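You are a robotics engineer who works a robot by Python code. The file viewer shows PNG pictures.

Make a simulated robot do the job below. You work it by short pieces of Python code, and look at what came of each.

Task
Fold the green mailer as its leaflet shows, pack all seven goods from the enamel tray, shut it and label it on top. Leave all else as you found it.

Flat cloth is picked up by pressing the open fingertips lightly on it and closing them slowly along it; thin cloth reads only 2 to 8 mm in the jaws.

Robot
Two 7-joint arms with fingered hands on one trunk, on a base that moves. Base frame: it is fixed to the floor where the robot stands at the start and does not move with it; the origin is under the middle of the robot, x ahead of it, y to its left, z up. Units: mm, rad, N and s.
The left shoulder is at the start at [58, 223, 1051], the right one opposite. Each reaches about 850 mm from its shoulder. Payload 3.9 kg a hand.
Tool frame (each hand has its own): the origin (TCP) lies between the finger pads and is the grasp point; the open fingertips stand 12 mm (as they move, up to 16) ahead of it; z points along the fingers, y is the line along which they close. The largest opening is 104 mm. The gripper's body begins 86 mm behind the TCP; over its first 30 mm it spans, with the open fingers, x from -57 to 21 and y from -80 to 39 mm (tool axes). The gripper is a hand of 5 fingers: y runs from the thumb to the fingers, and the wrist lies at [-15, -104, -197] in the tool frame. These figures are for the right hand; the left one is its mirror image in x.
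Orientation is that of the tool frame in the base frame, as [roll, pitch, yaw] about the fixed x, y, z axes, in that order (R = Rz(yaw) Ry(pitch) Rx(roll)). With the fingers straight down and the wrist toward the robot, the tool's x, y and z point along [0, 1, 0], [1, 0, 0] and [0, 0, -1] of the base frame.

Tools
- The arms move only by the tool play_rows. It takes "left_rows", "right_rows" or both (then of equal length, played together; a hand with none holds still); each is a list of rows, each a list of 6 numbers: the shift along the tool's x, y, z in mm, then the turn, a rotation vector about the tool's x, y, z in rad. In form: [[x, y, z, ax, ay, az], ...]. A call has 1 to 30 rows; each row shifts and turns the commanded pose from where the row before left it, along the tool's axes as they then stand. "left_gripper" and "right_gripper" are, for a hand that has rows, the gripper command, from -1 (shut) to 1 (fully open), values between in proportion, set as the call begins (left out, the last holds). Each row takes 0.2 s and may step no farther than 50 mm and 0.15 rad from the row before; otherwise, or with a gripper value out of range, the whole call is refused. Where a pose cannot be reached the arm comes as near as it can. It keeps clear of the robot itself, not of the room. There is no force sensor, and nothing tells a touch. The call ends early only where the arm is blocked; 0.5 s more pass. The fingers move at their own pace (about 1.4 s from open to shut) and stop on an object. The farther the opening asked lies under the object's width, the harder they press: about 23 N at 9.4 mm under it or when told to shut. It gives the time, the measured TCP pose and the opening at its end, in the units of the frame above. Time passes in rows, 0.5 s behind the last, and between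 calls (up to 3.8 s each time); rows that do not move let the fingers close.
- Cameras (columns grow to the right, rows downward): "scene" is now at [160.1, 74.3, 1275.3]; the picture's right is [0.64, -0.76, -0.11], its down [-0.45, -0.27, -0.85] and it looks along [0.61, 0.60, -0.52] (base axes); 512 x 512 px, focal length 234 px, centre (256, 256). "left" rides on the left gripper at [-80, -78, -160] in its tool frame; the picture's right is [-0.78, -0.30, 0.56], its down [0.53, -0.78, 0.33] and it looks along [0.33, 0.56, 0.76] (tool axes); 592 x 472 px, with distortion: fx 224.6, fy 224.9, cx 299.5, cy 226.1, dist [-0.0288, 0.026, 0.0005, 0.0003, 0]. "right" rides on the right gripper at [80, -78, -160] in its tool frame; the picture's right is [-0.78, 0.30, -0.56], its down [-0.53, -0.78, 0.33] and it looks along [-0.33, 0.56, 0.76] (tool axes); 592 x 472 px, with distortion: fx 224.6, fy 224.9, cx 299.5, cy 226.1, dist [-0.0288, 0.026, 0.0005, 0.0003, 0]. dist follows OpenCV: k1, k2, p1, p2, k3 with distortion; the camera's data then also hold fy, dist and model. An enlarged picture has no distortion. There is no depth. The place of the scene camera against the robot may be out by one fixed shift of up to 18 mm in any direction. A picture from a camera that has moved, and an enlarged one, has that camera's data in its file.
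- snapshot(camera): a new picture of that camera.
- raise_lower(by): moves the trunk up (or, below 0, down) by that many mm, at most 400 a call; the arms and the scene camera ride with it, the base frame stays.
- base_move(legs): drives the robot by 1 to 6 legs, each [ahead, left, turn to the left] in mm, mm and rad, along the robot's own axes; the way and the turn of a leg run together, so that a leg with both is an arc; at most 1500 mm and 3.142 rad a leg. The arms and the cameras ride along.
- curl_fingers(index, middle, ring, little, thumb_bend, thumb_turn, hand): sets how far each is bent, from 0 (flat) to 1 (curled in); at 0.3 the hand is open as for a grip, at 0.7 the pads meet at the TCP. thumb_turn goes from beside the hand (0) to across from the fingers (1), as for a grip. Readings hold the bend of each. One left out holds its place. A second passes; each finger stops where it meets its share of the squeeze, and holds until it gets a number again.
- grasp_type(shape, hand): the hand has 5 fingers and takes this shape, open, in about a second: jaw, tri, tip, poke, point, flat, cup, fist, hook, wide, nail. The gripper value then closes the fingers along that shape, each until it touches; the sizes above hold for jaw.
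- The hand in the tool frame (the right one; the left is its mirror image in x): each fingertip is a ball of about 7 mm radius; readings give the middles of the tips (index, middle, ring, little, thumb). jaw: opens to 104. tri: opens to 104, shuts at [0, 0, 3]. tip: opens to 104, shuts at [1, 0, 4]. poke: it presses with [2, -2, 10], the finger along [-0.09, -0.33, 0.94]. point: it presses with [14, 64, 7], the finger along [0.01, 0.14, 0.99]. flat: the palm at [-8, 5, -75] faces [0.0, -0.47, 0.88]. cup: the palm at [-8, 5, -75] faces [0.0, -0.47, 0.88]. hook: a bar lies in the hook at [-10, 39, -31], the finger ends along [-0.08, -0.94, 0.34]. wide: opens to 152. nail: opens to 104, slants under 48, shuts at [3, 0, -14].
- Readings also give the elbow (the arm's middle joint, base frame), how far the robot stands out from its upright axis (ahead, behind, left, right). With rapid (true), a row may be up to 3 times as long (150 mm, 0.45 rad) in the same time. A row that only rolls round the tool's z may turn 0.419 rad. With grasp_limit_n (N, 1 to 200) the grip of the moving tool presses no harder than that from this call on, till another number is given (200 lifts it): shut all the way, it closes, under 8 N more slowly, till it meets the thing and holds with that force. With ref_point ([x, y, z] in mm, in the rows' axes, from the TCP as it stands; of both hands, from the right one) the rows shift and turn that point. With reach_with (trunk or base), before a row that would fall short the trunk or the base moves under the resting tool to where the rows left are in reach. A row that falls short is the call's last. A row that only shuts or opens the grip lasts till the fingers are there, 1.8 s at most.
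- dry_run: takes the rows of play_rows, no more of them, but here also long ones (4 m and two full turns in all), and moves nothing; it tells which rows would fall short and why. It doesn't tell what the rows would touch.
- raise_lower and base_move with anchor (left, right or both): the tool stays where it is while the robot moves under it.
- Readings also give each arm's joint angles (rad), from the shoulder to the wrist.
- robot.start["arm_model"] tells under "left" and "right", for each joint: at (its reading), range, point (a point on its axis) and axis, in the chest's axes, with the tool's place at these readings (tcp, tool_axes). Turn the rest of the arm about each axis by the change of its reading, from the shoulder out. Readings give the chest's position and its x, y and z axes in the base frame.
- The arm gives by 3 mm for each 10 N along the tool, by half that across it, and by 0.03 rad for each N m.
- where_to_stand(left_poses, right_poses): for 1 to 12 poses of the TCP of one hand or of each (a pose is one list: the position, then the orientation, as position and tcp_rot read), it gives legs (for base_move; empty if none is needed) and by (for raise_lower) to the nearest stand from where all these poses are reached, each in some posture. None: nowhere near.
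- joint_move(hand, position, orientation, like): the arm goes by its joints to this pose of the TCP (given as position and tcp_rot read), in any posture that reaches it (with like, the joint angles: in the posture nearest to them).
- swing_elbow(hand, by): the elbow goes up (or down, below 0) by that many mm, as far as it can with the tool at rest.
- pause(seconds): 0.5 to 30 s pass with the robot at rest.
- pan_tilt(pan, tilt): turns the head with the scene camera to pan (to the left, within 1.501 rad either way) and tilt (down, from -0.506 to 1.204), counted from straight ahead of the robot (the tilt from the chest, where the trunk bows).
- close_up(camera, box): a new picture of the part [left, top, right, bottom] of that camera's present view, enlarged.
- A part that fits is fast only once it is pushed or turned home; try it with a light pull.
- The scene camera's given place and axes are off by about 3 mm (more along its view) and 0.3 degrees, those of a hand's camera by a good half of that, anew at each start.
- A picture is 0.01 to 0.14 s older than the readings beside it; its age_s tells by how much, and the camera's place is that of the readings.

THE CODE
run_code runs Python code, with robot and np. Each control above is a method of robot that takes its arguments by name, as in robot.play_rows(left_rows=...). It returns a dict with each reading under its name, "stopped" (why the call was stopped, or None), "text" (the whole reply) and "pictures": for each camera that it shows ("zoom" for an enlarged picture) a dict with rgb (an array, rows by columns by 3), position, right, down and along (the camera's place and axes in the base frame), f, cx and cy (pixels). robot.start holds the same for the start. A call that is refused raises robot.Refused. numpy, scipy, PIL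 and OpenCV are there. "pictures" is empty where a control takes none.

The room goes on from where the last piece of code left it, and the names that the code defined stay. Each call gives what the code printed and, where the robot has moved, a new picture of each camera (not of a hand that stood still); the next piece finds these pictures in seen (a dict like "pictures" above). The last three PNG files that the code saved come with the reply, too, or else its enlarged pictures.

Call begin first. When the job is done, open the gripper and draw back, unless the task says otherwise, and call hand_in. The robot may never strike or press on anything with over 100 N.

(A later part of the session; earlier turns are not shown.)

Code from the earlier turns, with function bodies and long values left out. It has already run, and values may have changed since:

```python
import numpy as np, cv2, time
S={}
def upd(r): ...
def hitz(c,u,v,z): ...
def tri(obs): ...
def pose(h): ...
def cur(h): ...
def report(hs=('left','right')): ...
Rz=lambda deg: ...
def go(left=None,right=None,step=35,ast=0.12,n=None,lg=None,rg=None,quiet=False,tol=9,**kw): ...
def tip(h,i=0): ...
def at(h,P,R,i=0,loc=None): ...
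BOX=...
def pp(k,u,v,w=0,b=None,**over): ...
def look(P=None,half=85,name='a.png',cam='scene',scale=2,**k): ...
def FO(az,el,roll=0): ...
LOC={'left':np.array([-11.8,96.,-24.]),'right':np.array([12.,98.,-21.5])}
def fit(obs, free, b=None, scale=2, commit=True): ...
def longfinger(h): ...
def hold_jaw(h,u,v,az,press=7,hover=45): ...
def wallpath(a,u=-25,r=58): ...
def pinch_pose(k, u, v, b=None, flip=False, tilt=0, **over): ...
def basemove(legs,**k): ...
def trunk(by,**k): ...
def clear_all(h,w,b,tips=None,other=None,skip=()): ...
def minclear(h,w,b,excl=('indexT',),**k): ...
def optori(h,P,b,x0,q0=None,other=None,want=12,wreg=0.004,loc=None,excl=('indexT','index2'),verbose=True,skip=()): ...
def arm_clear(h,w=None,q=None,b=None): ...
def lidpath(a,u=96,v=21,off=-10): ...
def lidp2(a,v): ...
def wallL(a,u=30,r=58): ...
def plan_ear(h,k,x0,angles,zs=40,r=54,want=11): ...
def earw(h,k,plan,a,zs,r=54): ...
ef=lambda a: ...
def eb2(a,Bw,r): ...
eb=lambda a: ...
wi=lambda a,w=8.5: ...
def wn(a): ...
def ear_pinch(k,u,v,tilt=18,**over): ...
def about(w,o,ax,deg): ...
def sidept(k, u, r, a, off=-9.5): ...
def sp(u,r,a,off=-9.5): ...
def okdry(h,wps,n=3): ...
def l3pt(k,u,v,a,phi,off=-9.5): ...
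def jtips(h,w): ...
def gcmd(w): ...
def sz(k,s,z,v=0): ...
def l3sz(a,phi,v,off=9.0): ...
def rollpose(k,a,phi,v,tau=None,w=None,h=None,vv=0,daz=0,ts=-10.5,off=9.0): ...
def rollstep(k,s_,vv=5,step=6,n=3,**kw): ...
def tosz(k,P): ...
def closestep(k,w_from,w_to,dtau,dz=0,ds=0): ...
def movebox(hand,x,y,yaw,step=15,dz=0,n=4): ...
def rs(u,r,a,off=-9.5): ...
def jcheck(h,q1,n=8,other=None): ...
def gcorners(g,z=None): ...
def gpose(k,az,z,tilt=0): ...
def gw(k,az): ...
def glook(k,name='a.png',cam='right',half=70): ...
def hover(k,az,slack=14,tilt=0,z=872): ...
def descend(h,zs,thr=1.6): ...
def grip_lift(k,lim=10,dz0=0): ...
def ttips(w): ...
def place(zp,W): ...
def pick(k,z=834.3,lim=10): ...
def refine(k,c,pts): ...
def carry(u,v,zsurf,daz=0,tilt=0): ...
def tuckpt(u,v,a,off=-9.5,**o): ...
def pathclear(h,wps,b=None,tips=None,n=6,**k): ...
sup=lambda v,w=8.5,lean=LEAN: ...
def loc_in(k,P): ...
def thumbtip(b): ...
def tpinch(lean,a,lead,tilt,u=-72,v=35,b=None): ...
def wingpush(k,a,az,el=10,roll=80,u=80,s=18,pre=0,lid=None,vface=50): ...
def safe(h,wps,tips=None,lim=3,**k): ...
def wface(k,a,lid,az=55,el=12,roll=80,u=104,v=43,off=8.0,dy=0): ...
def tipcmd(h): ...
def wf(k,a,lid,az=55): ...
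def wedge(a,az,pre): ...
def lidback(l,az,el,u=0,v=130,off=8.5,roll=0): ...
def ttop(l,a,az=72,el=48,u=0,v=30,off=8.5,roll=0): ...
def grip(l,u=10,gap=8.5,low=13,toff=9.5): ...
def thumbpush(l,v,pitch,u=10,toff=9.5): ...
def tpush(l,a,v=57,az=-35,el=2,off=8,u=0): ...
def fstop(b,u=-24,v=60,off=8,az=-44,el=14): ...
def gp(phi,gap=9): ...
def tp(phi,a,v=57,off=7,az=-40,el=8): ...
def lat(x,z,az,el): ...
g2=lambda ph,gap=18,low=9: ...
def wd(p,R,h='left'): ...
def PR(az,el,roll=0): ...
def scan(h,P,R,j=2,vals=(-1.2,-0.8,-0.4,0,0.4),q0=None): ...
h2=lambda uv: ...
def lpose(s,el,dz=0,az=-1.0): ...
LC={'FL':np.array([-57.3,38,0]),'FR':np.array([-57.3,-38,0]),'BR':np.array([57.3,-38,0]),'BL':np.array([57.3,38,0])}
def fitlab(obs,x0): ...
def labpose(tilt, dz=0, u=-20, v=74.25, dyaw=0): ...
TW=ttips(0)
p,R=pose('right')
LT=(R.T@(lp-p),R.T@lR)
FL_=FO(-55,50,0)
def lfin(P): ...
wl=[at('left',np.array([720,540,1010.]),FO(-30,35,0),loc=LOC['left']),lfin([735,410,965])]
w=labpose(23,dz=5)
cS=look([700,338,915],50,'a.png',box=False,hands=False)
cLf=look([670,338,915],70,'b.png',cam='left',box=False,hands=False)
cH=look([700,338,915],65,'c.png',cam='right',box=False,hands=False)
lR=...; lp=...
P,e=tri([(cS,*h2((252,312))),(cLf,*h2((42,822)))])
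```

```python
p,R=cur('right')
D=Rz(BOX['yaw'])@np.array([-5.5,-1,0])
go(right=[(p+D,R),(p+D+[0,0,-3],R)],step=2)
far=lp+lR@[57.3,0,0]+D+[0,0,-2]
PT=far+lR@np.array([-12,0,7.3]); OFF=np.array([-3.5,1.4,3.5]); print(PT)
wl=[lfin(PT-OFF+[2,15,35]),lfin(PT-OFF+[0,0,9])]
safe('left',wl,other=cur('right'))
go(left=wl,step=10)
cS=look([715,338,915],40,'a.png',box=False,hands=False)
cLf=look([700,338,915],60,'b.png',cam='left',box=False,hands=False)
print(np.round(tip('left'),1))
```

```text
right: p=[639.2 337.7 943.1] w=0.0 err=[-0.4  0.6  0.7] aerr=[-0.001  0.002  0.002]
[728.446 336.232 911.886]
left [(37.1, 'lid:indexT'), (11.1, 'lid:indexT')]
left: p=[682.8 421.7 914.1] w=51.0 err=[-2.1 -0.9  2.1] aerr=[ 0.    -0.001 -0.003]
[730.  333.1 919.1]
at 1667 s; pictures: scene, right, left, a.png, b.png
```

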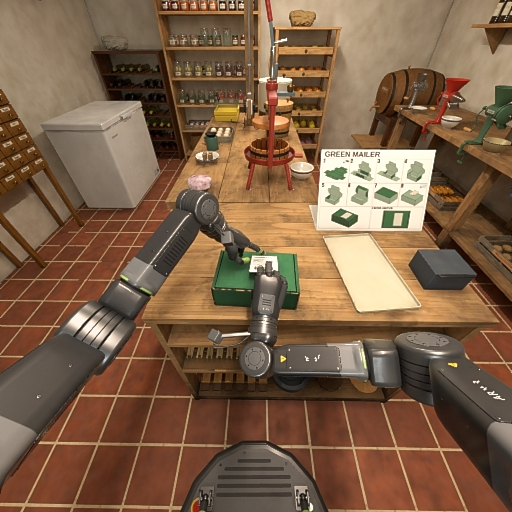

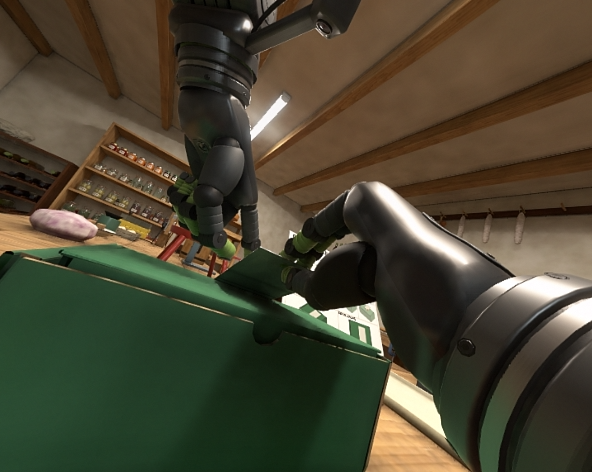

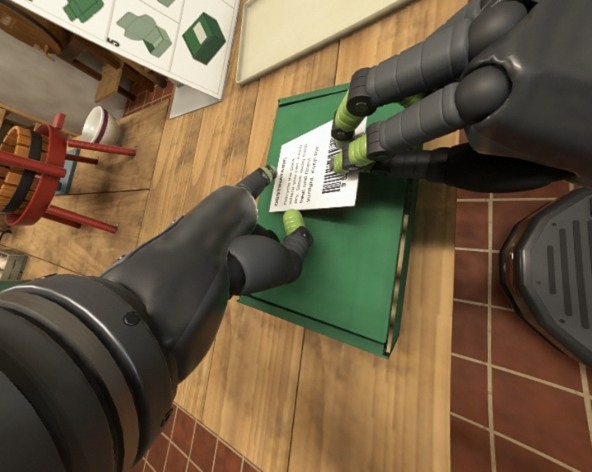

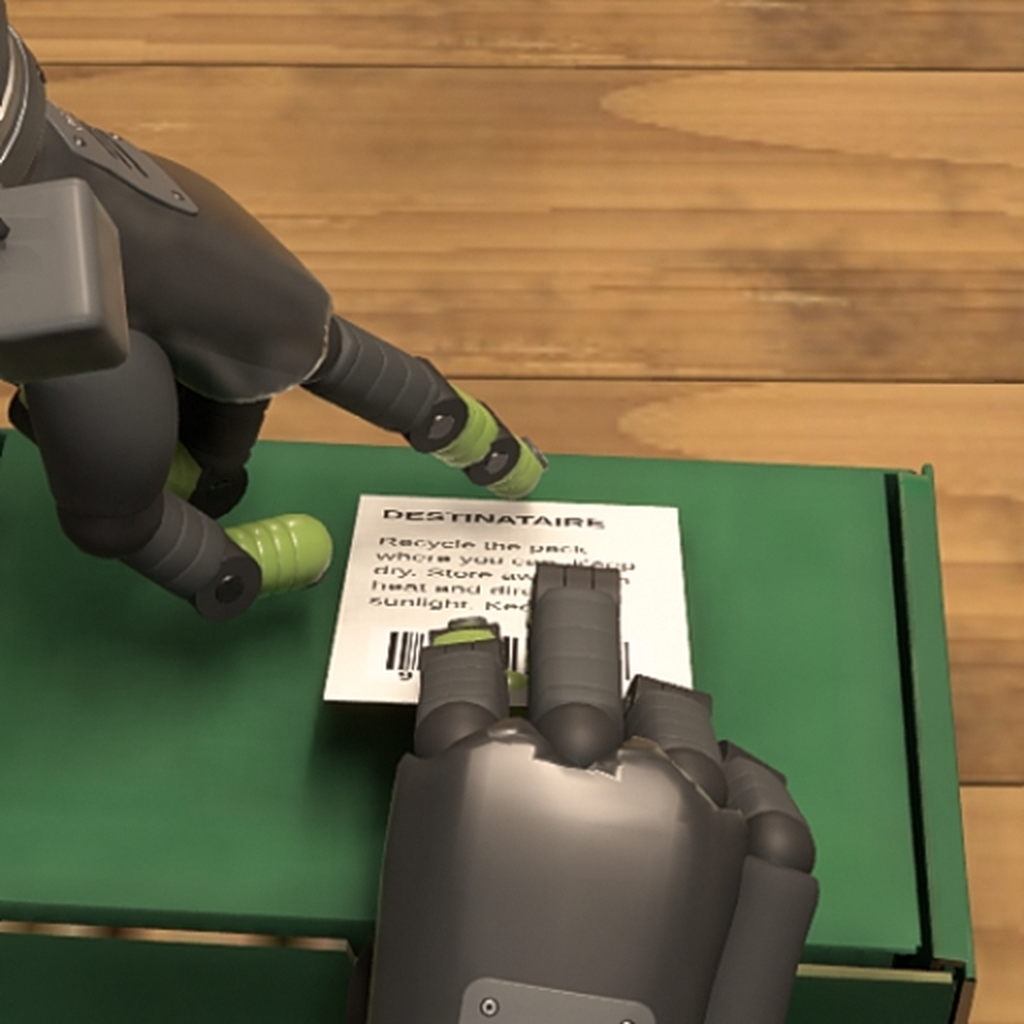

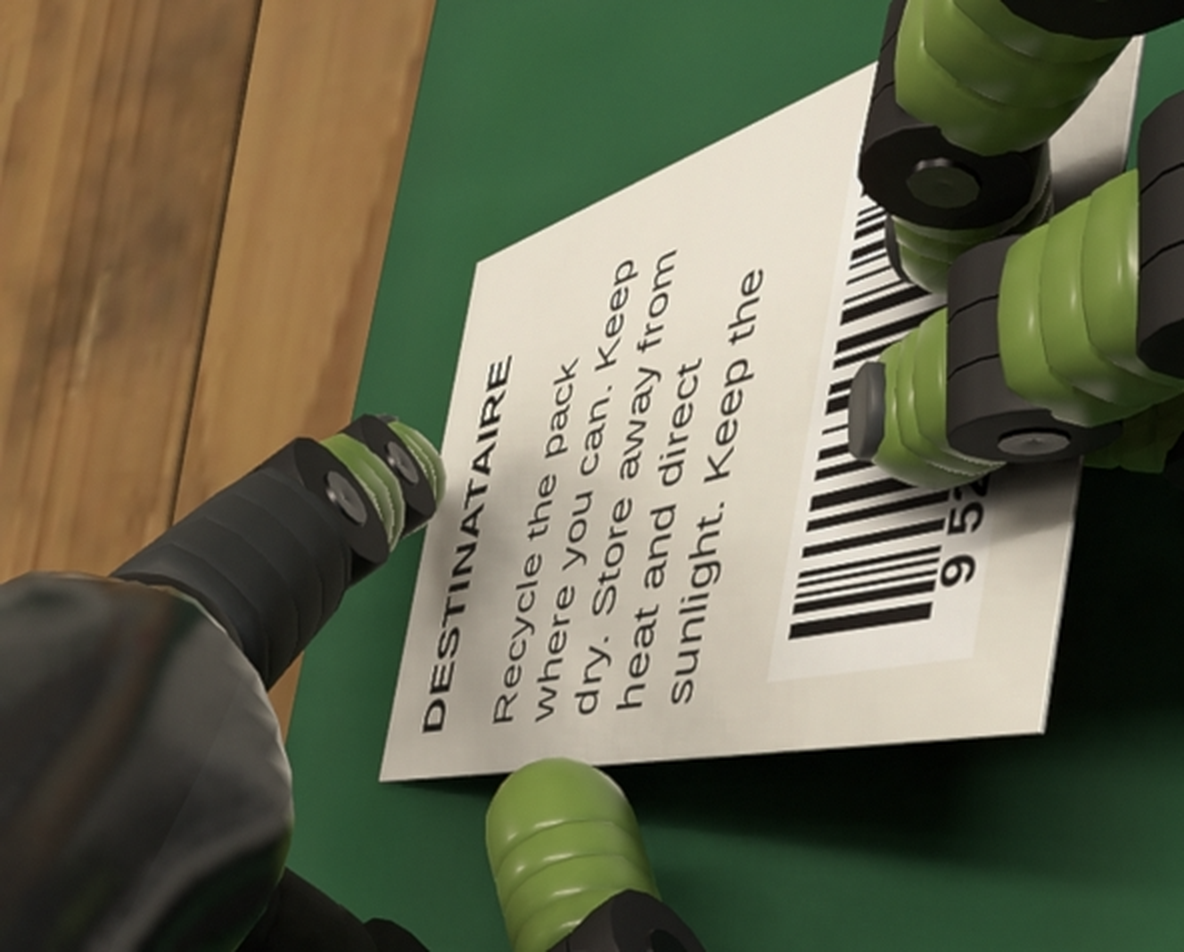

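```python
P,e=tri([(cS,*h2((517,470))),(cLf,*h2((407,463)))]); print('tip',P.round(1),e)
pl,Rl_=cur('left')
for dz in (6,10,13):
    go(left=[(pl+[-2,0,-dz],Rl_)],step=2)
    print(dz,np.round(S['left_fingertips'][0],1),S['left_bend'][0],np.round(tip('left'),1))
cS=look([715,338,915],40,'a.png',box=False,hands=False)
cLf=look([700,338,915],60,'b.png',cam='left',box=False,hands=False)
cH=look([700,338,915],65,'c.png',cam='right',box=False,hands=False)
```

```text
tip [719.8 338.  927.3] [0.45509903200865365, 0.45509903200882595]
left: p=[680.9 422.8 908.4] w=51.0 err=[-2.   0.2  2.4] aerr=[ 0.    -0.001 -0.003]
6 [-11.9  96.9 -23.7] 0.0 [728.1 334.2 913.4]
left: p=[681.5 423.8 902.6] w=55.2 err=[-1.4  1.3  0.6] aerr=[-0.002 -0.002 -0.003]
10 [-11.6 101.5 -30.8] 0.0 [732.2 330.6 913.9]
left: p=[680.6 422.5 901.1] w=53.0 err=[-2.4 -0.1  2.1] aerr=[-0.003 -0.005 -0.002]
13 [-10.2  97.8 -26.2] 0.0 [729.9 333.8 908.9]
at 1670 s; pictures: scene, left, a.png, b.png, c.png
```

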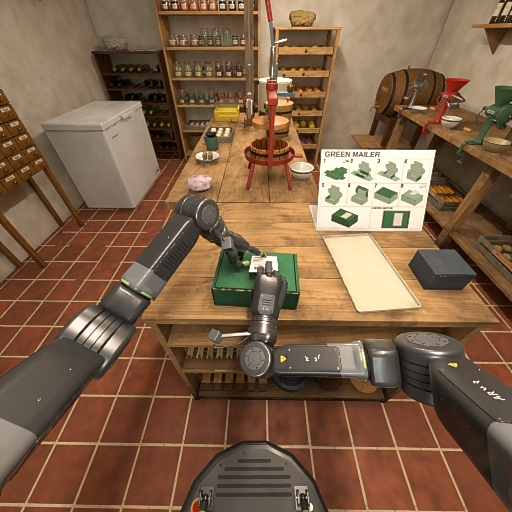

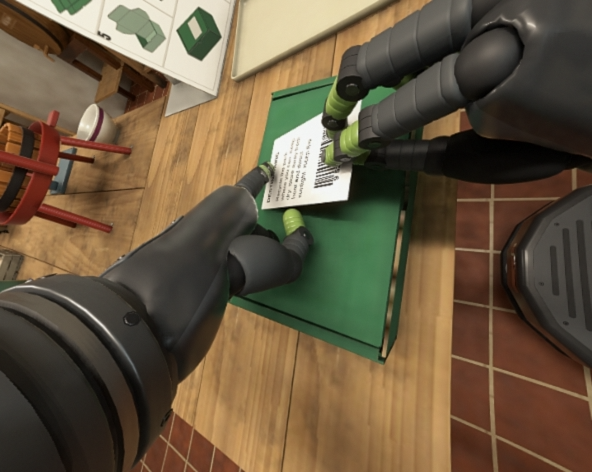

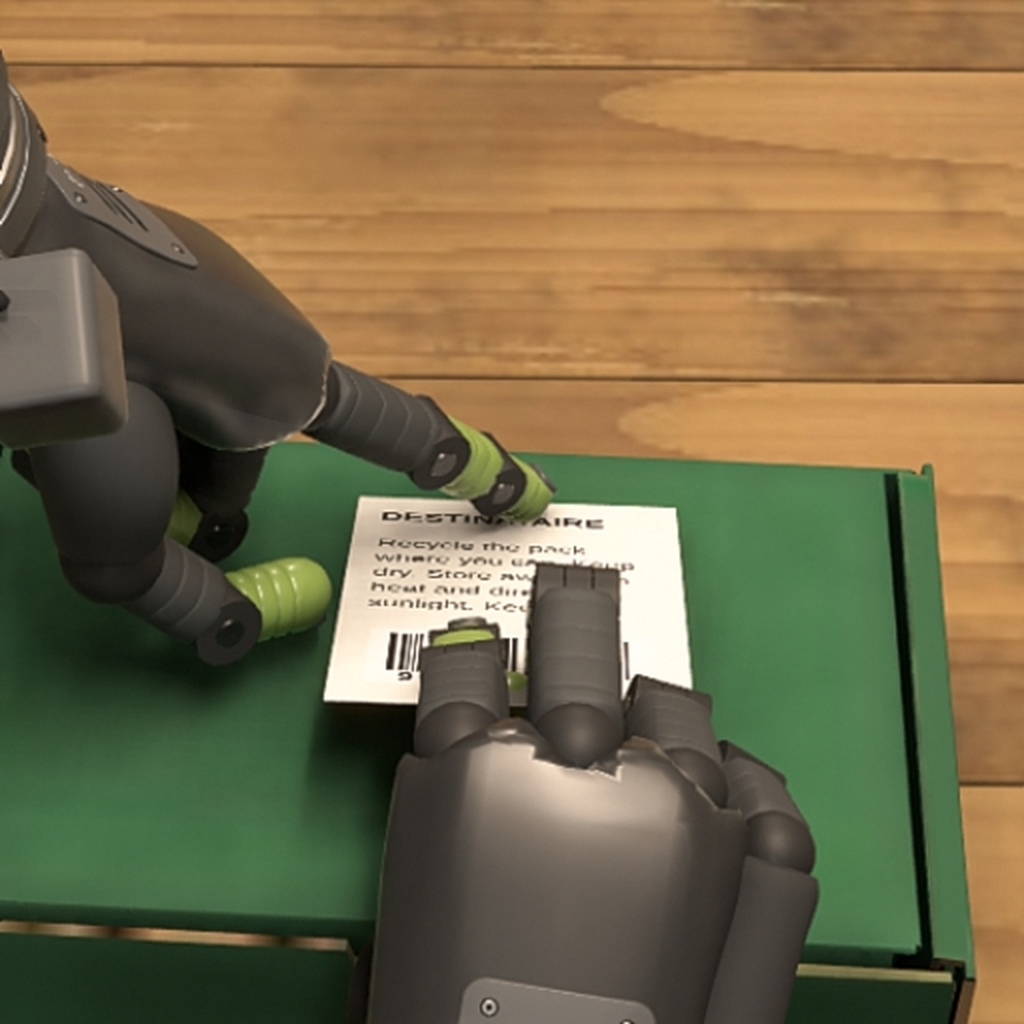

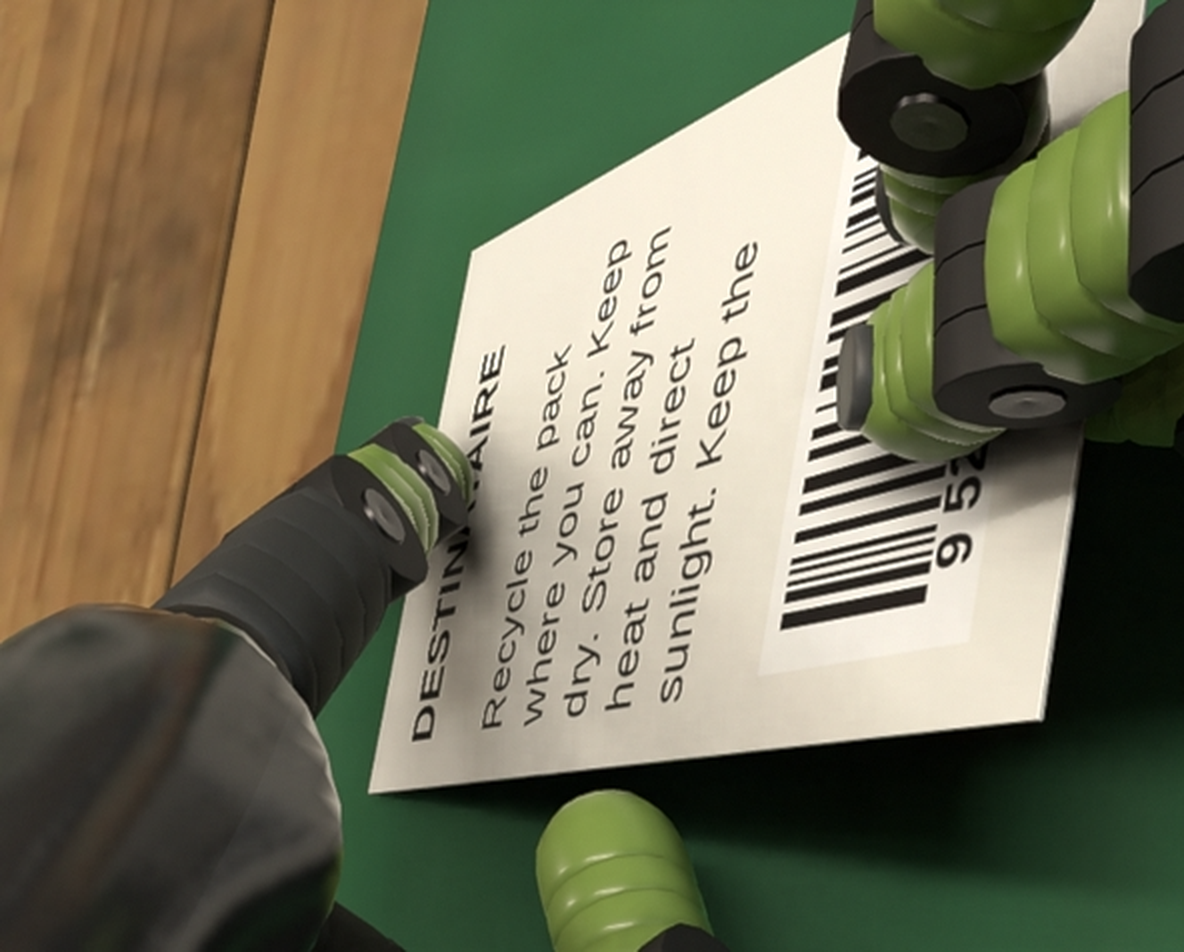

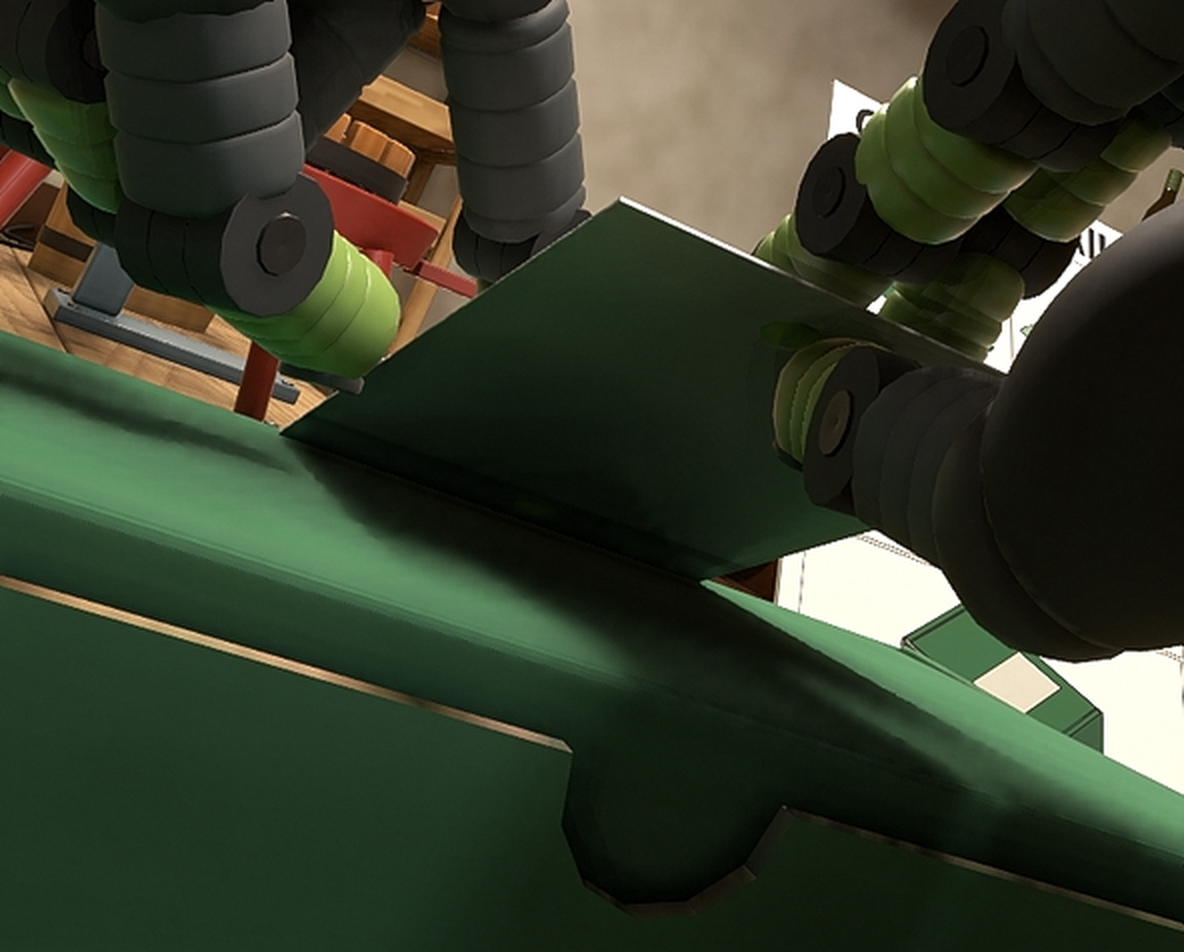

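```python
p,R=cur('right'); B_=Rz(BOX['yaw'])@np.array([-1.,0,0])
wps=[(p+B_*12+[0,0,-1],R),(p+B_*22+[0,0,-7],R),(p+B_*32+[0,0,-12],R),(p+B_*55+[0,0,-12],R)]
print([minclear('right',w,BOX,excl=(),tips=ttips(14))[0] for w in [(p,R)]+wps])
go(right=[(p+[0,0,1],R)],rg=gcmd(14),n=5)
cLf=look([690,338,915],70,'a.png',cam='left',box=False,hands=False)
go(right=wps[:2],step=3)
cLf=look([690,338,915],70,'b.png',cam='left',box=False,hands=False)
```

```text
[(6.3, 'F:thumb1'), (8.8, 'F:thumb2'), (6.5, 'F:thumb2'), (4.6, 'F:thumb2'), (15.7, 'F:thumbT')]
right: p=[639.4 338.3 943.6] w=15.3 err=[-0.2  1.2  0.2] aerr=[-0.001  0.002  0.002]
right: p=[618.7 339.  936.2] w=15.1 err=[1.1 0.5 0.8] aerr=[-0.001  0.002  0.005]
at 1674 s; pictures: scene, right, a.png, b.png
```

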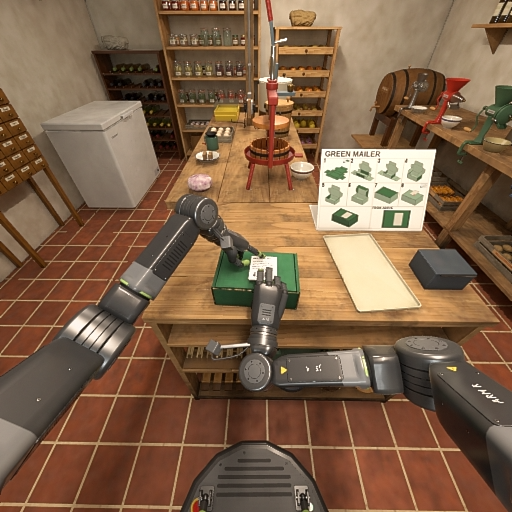

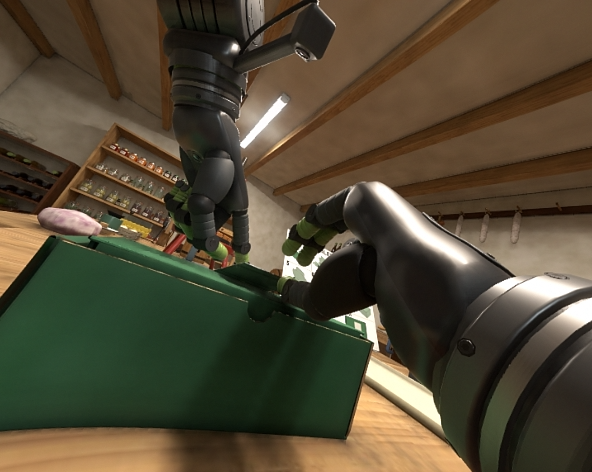

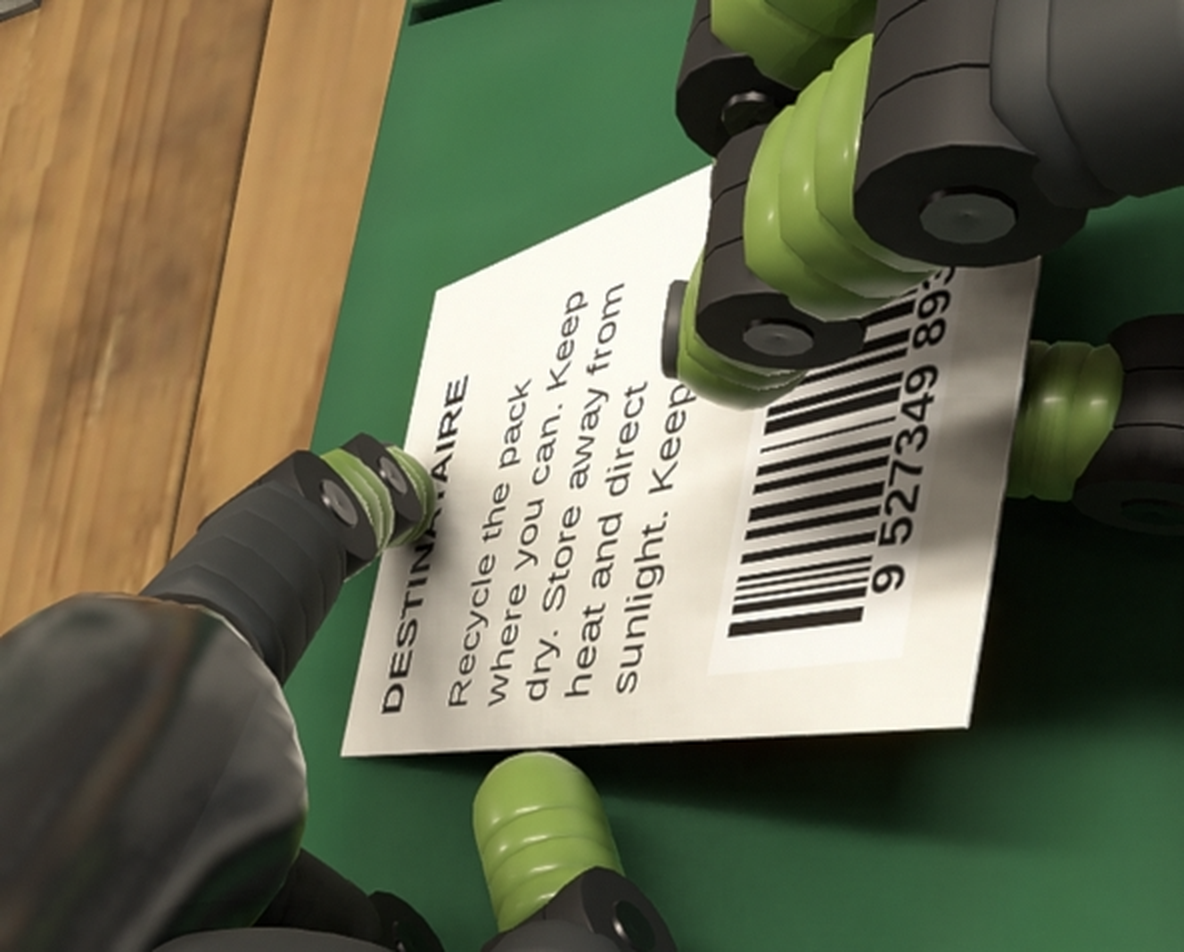

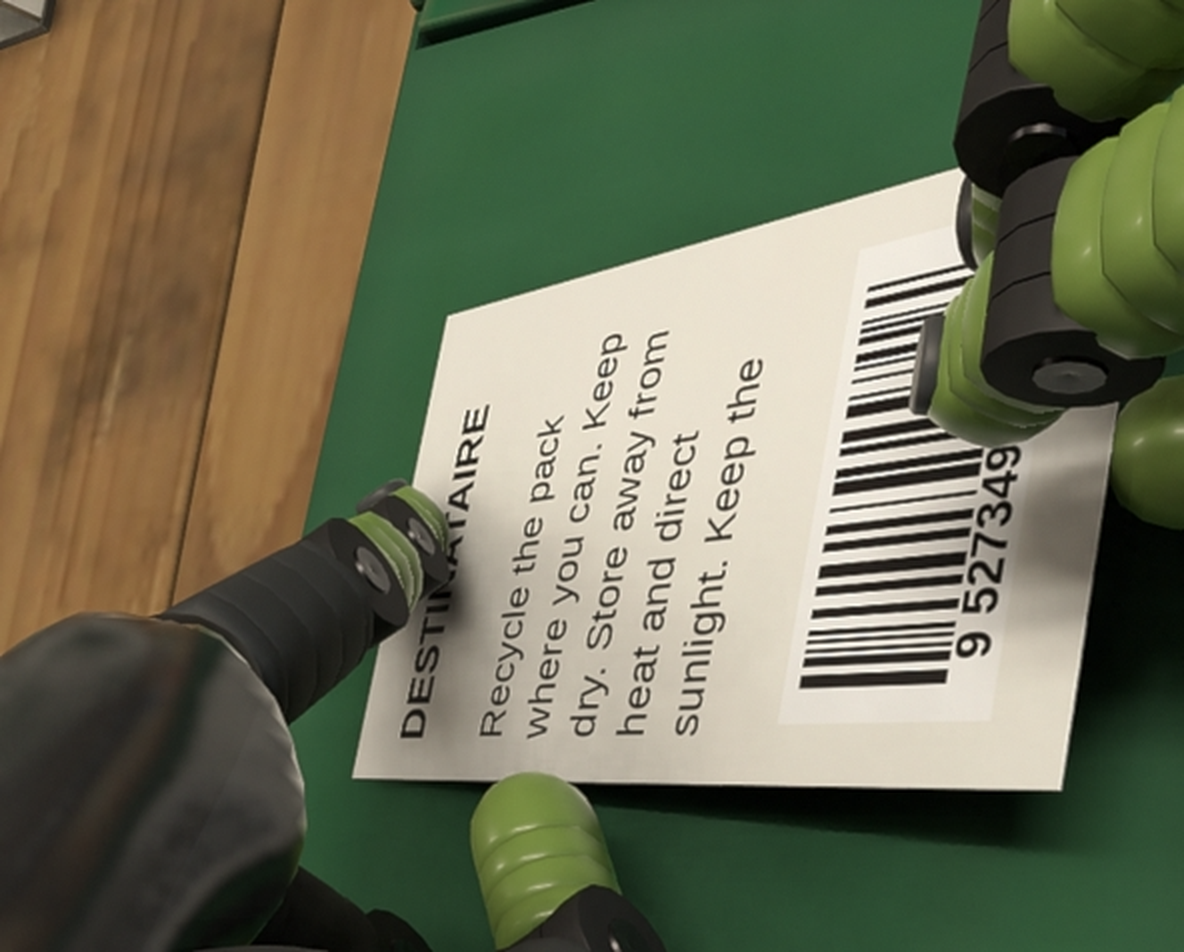

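```python
go(right=[(p+B_*32+[0,0,-8],R),(p+B_*70+[0,0,-5],R)],step=4)
cLf=look([690,338,905],75,'b.png',cam='left',box=False,hands=False)
cS=look([685,345,900],70,'a.png',box=False,hands=False)
report()
```

```text
right: p=[570.  341.6 938.4] w=14.8 err=[0.2 0.2 1. ] aerr=[-0.     0.002  0.005]
left: p=[681.2 422.5 900.9] w=50.5 err=[-1.7 -0.   1.9] aerr=[-0.007 -0.006 -0.005]
right: p=[570.  341.6 938.4] w=14.8 err=[0.2 0.2 1. ] aerr=[-0.     0.002  0.005]
at 1678 s; pictures: scene, right, b.png, a.png
```

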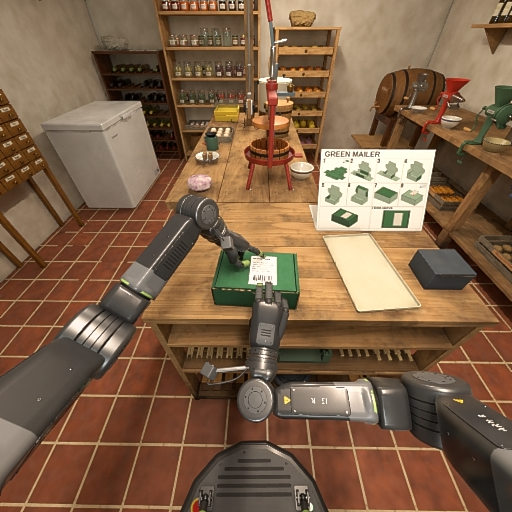

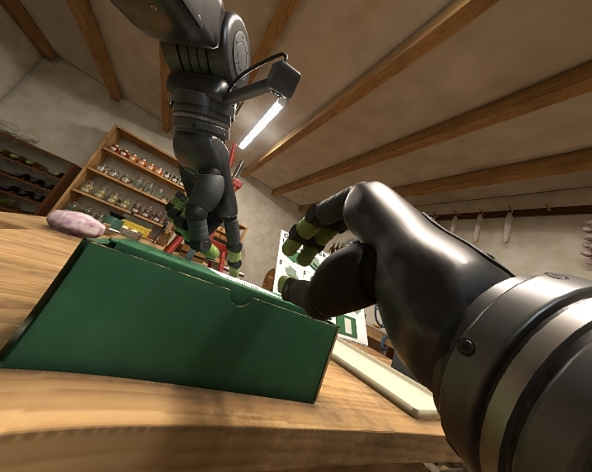

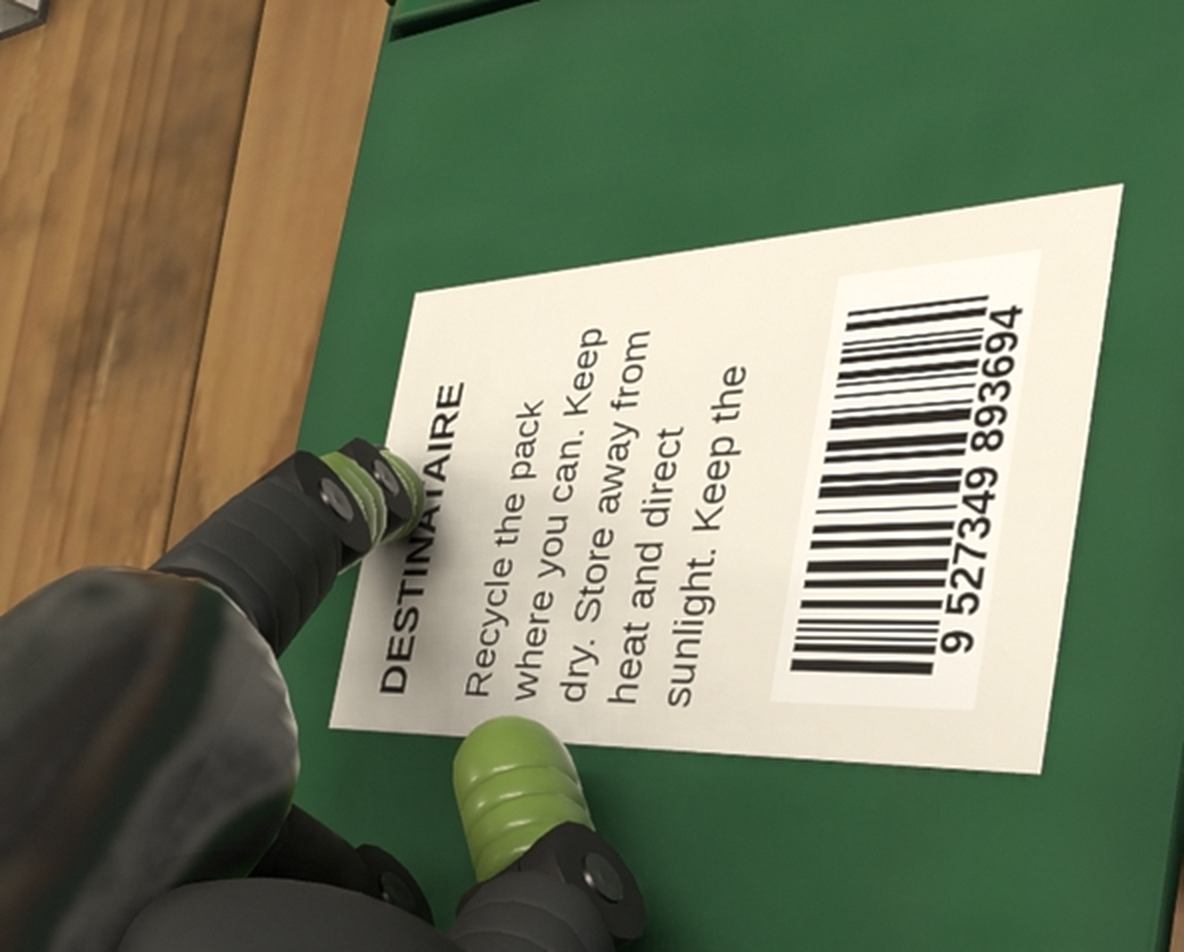

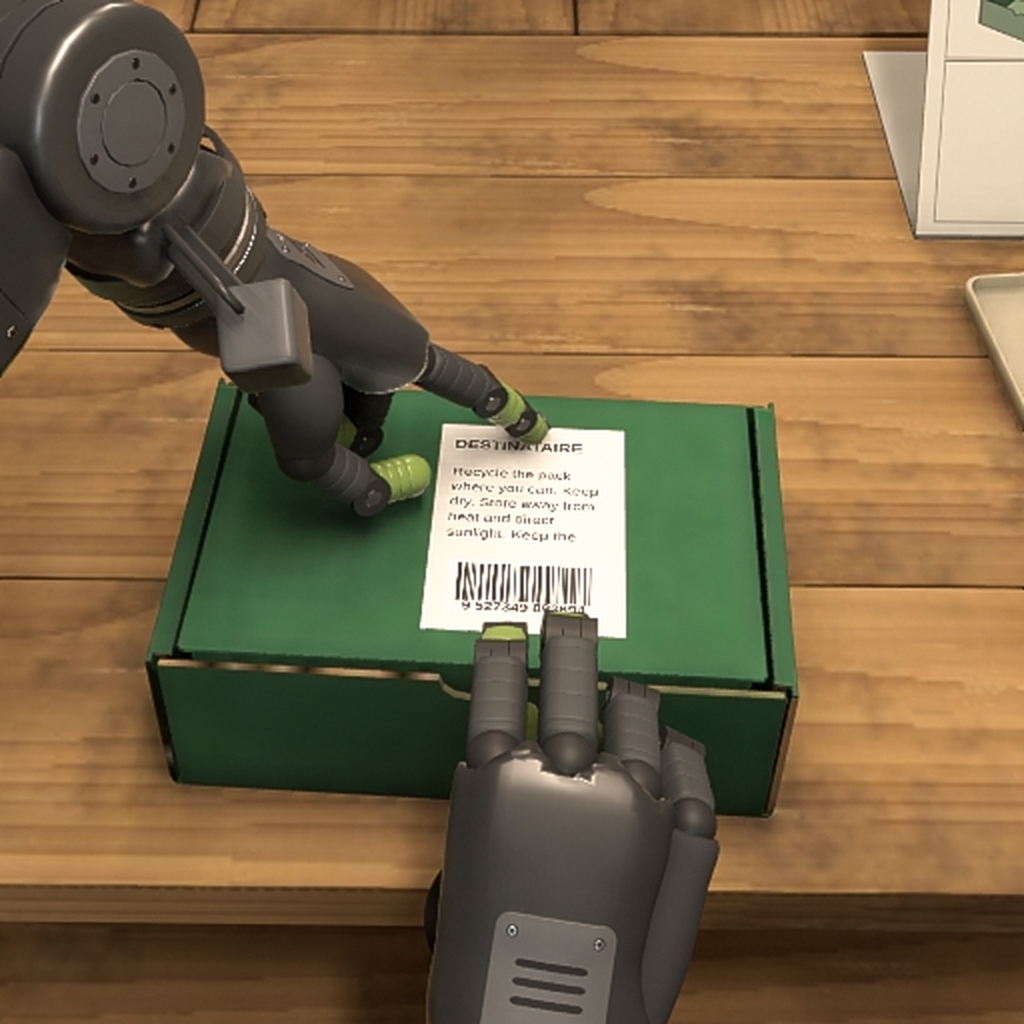

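```python
for uv in ((443,423),(624,431),(420,628),(626,638)):
    print(np.round(loc_in('lid',hitz(cS,*h2(uv),902.5)),1))
p,R=cur('right')
wr=[(p+[-10,-20,25],R),(np.array([570,130,990.]),R)]
safe('right',wr,tips=ttips(15)); go(right=wr)
pl,Rl_=cur('left')
go(left=[(pl+[0,0,25],Rl_)],step=5)
FL2=FO(-45,68,0)
def lfin2(u,v,h): return at('left',pp('lid',u,v,-2.3)+[0,0,7+h]-OFF,FL2,loc=LOC['left'])
wl=[lfin2(-20,76,22)]
safe('left',wl); go(left=wl,step=15)
print(np.round(S['left_joint angles'],2),np.round(S['left_fingertips'][0],1))
cS=look([685,345,900],60,'a.png',box=False,hands=False)
```

```text
[20.6 22.2 -3.7]
[-55.7  22.   -3.7]
[ 20.3 133.4  -1.2]
[-56.9 133.   -1.2]
right [(35.4, 'F:thumbT'), (56.0, 'F:thumbT')]
right: p=[568.1 130.9 990.6] w=14.8 err=[-1.9  0.9  0.6] aerr=[-0.     0.002  0.004]
left: p=[681.2 422.4 924.9] w=50.8 err=[-1.7 -0.1  0.9] aerr=[ 0.002  0.001 -0.002]
left [(21.6, 'lid:indexT')]
left: p=[622.4 414.7 952.1] w=50.8 err=[-1.8  0.8 -1.1] aerr=[ 0.003  0.002 -0.002]
[ 1.18  0.2  -1.    1.3   1.02 -1.75  0.1 ] [-12.6  96.4 -25. ]
at 1684 s; pictures: scene, right, left, a.png
```

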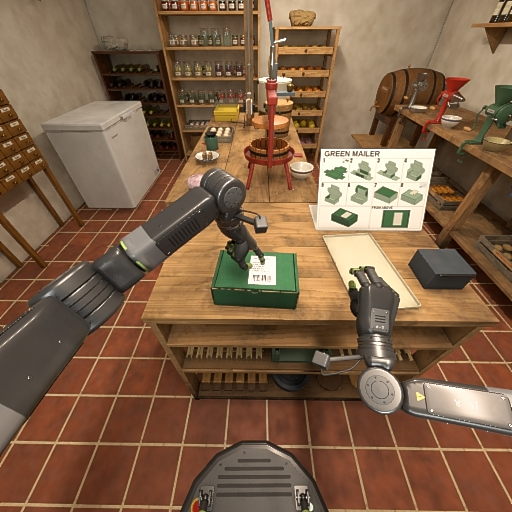

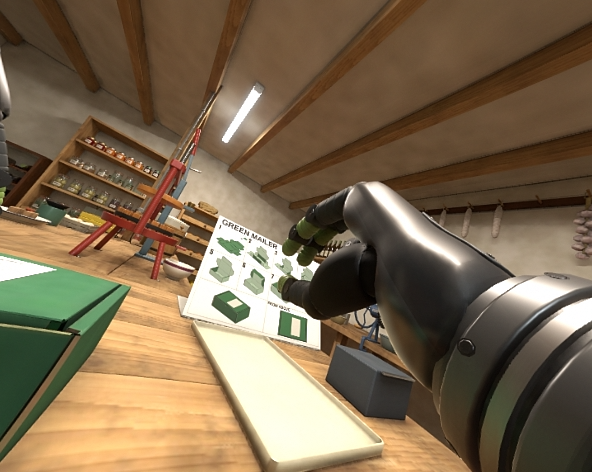

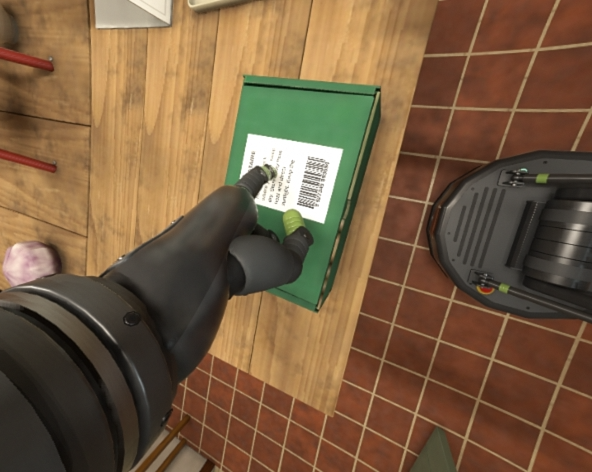

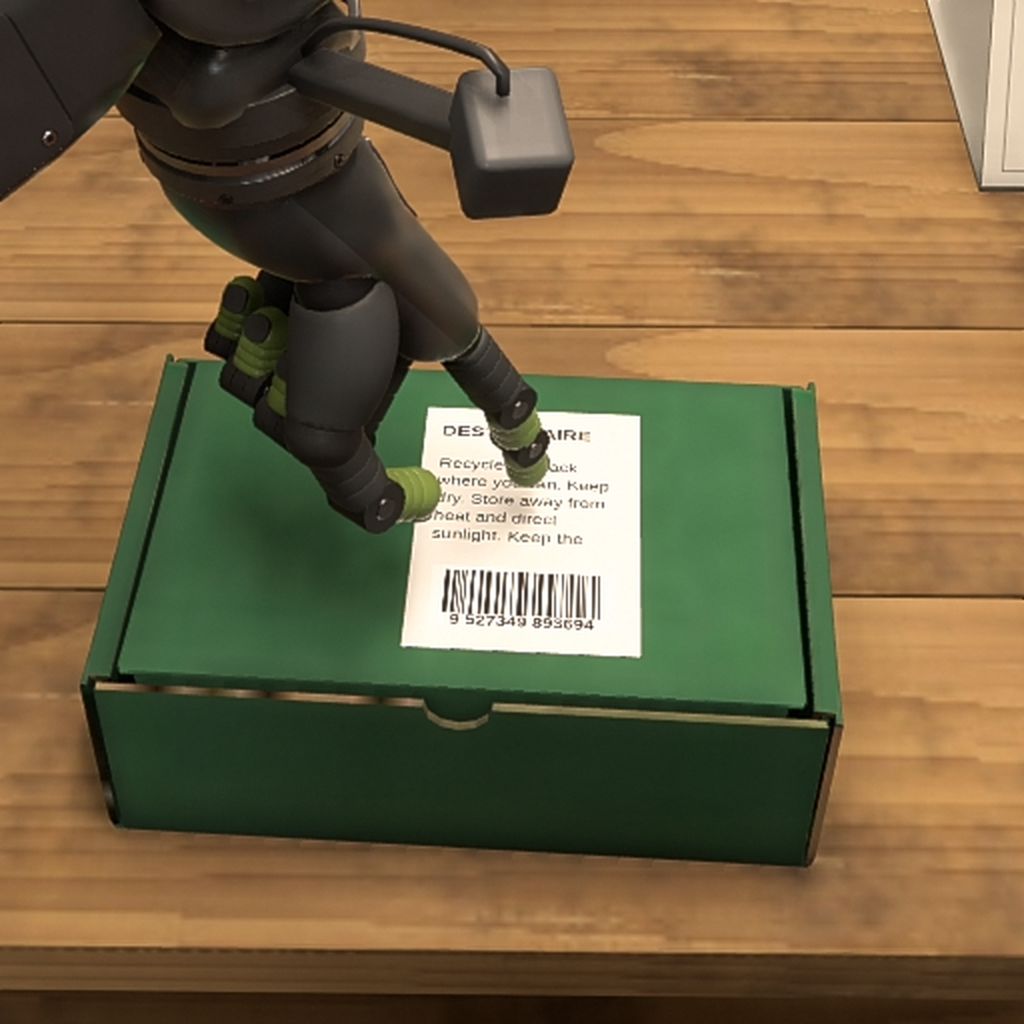

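```python
go(left=[lfin2(-19,77,5)],step=5)
for h in (1,-2,-5,-8):
    go(left=[lfin2(-19,77,h)],step=1.5)
    print(h,np.round(S['left_fingertips'][0],1),S['left_bend'][0],np.round(tip('left'),1))
upd(robot.pause(seconds=2)); report(('left',))
cS=look([670,345,900],55,'a.png',box=False,hands=False)
```

```text
left: p=[620.7 416.  936.1] w=50.8 err=[-2.5  1.  -0.1] aerr=[ 0.002  0.001 -0.005]
left: p=[621.1 415.6 933.2] w=50.7 err=[-2.2  0.7  1. ] aerr=[-0.003 -0.001 -0.005]
1 [-11.1  95.2 -23.9] 0.0 [680.  340.3 908.4]
left: p=[622.4 414.6 929.5] w=54.2 err=[-0.9 -0.4  0.3] aerr=[-0.004 -0.003 -0.005]
-2 [-11.8  98.2 -28.7] 0.0 [684.3 335.2 907.7]
left: p=[619.5 414.6 928.8] w=49.5 err=[-3.7 -0.4  2.6] aerr=[-0.012 -0.006 -0.009]
-5 [-10.5  95.  -21.9] 0.0 [677.8 340.  903.3]
left: p=[620.2 415.2 927.4] w=51.4 err=[-3.   0.3  4.2] aerr=[-0.014 -0.011 -0.007]
-8 [-11.3  97.3 -25.3] 0.0 [680.8 337.6 904.3]
left: p=[621.3 414.5 924.9] w=56.7 err=[-1.9 -0.5  1.7] aerr=[-0.002 -0.008 -0.002]
at 1691 s; pictures: scene, left, a.png
```

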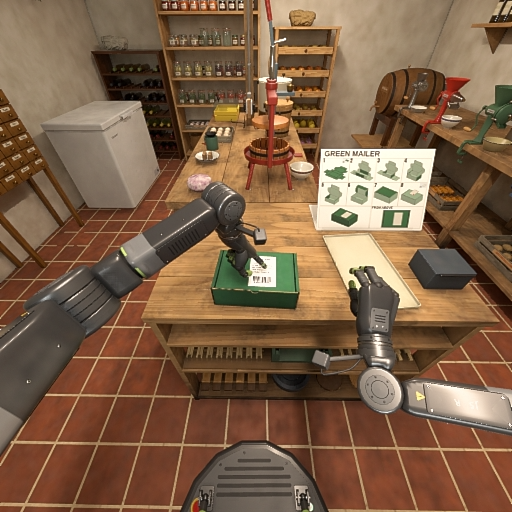

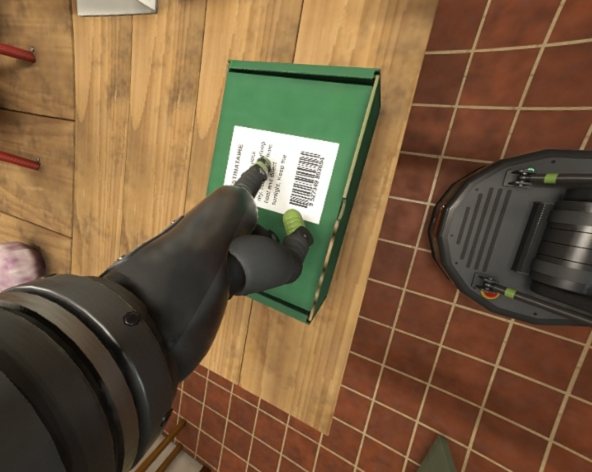

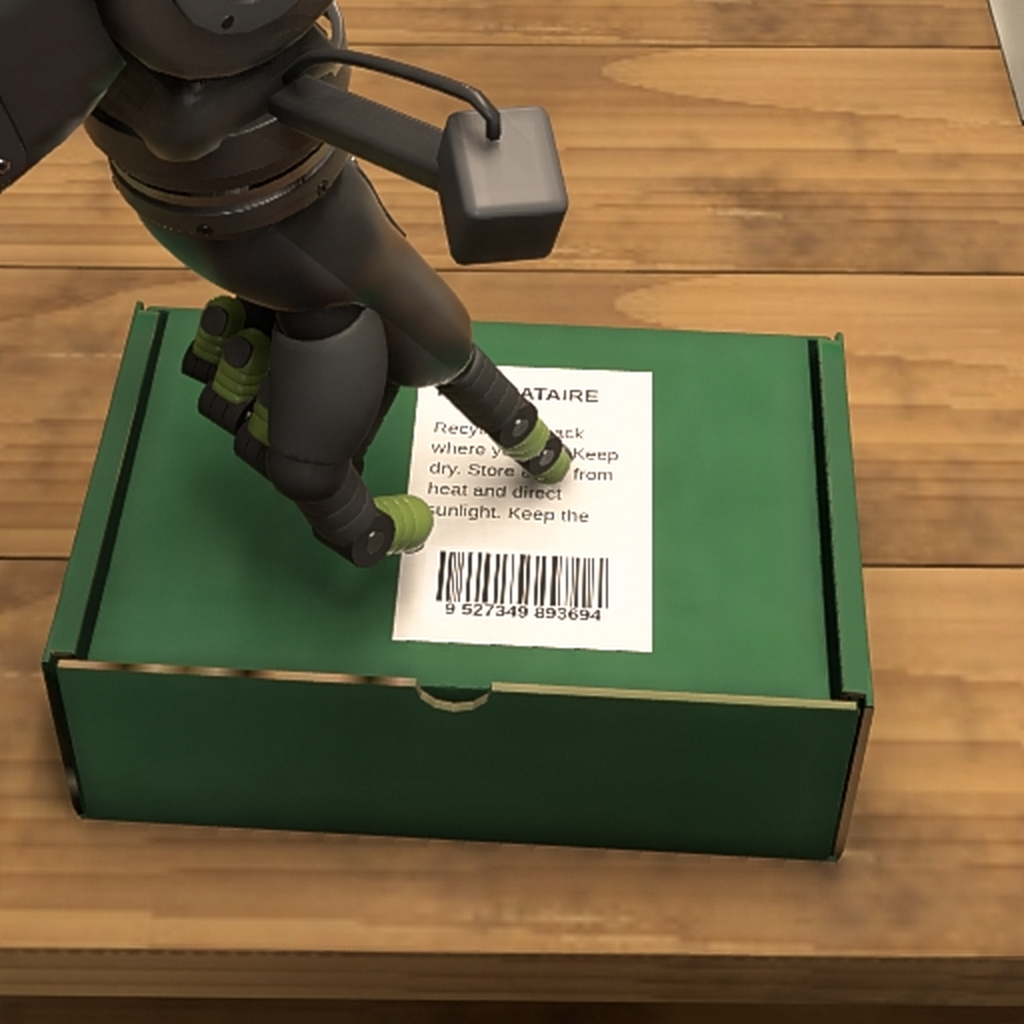

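```python
go(left=[lfin2(-19,77,4)],step=2)
go(left=[lfin2(10,77,50),lfin2(150,77,90)],step=20)
cS=look([670,350,900],55,'a.png',box=False,hands=False)
```

```text
left: p=[619.6 414.3 935.5] w=52.2 err=[-3.6 -0.7  0.3] aerr=[ 0.004 -0.001 -0.   ]
left: p=[ 630.9  584.2 1021.6] w=54.0 err=[-3.   0.6  0.4] aerr=[ 0.002 -0.001 -0.001]
at 1696 s; pictures: scene, left, a.png
```

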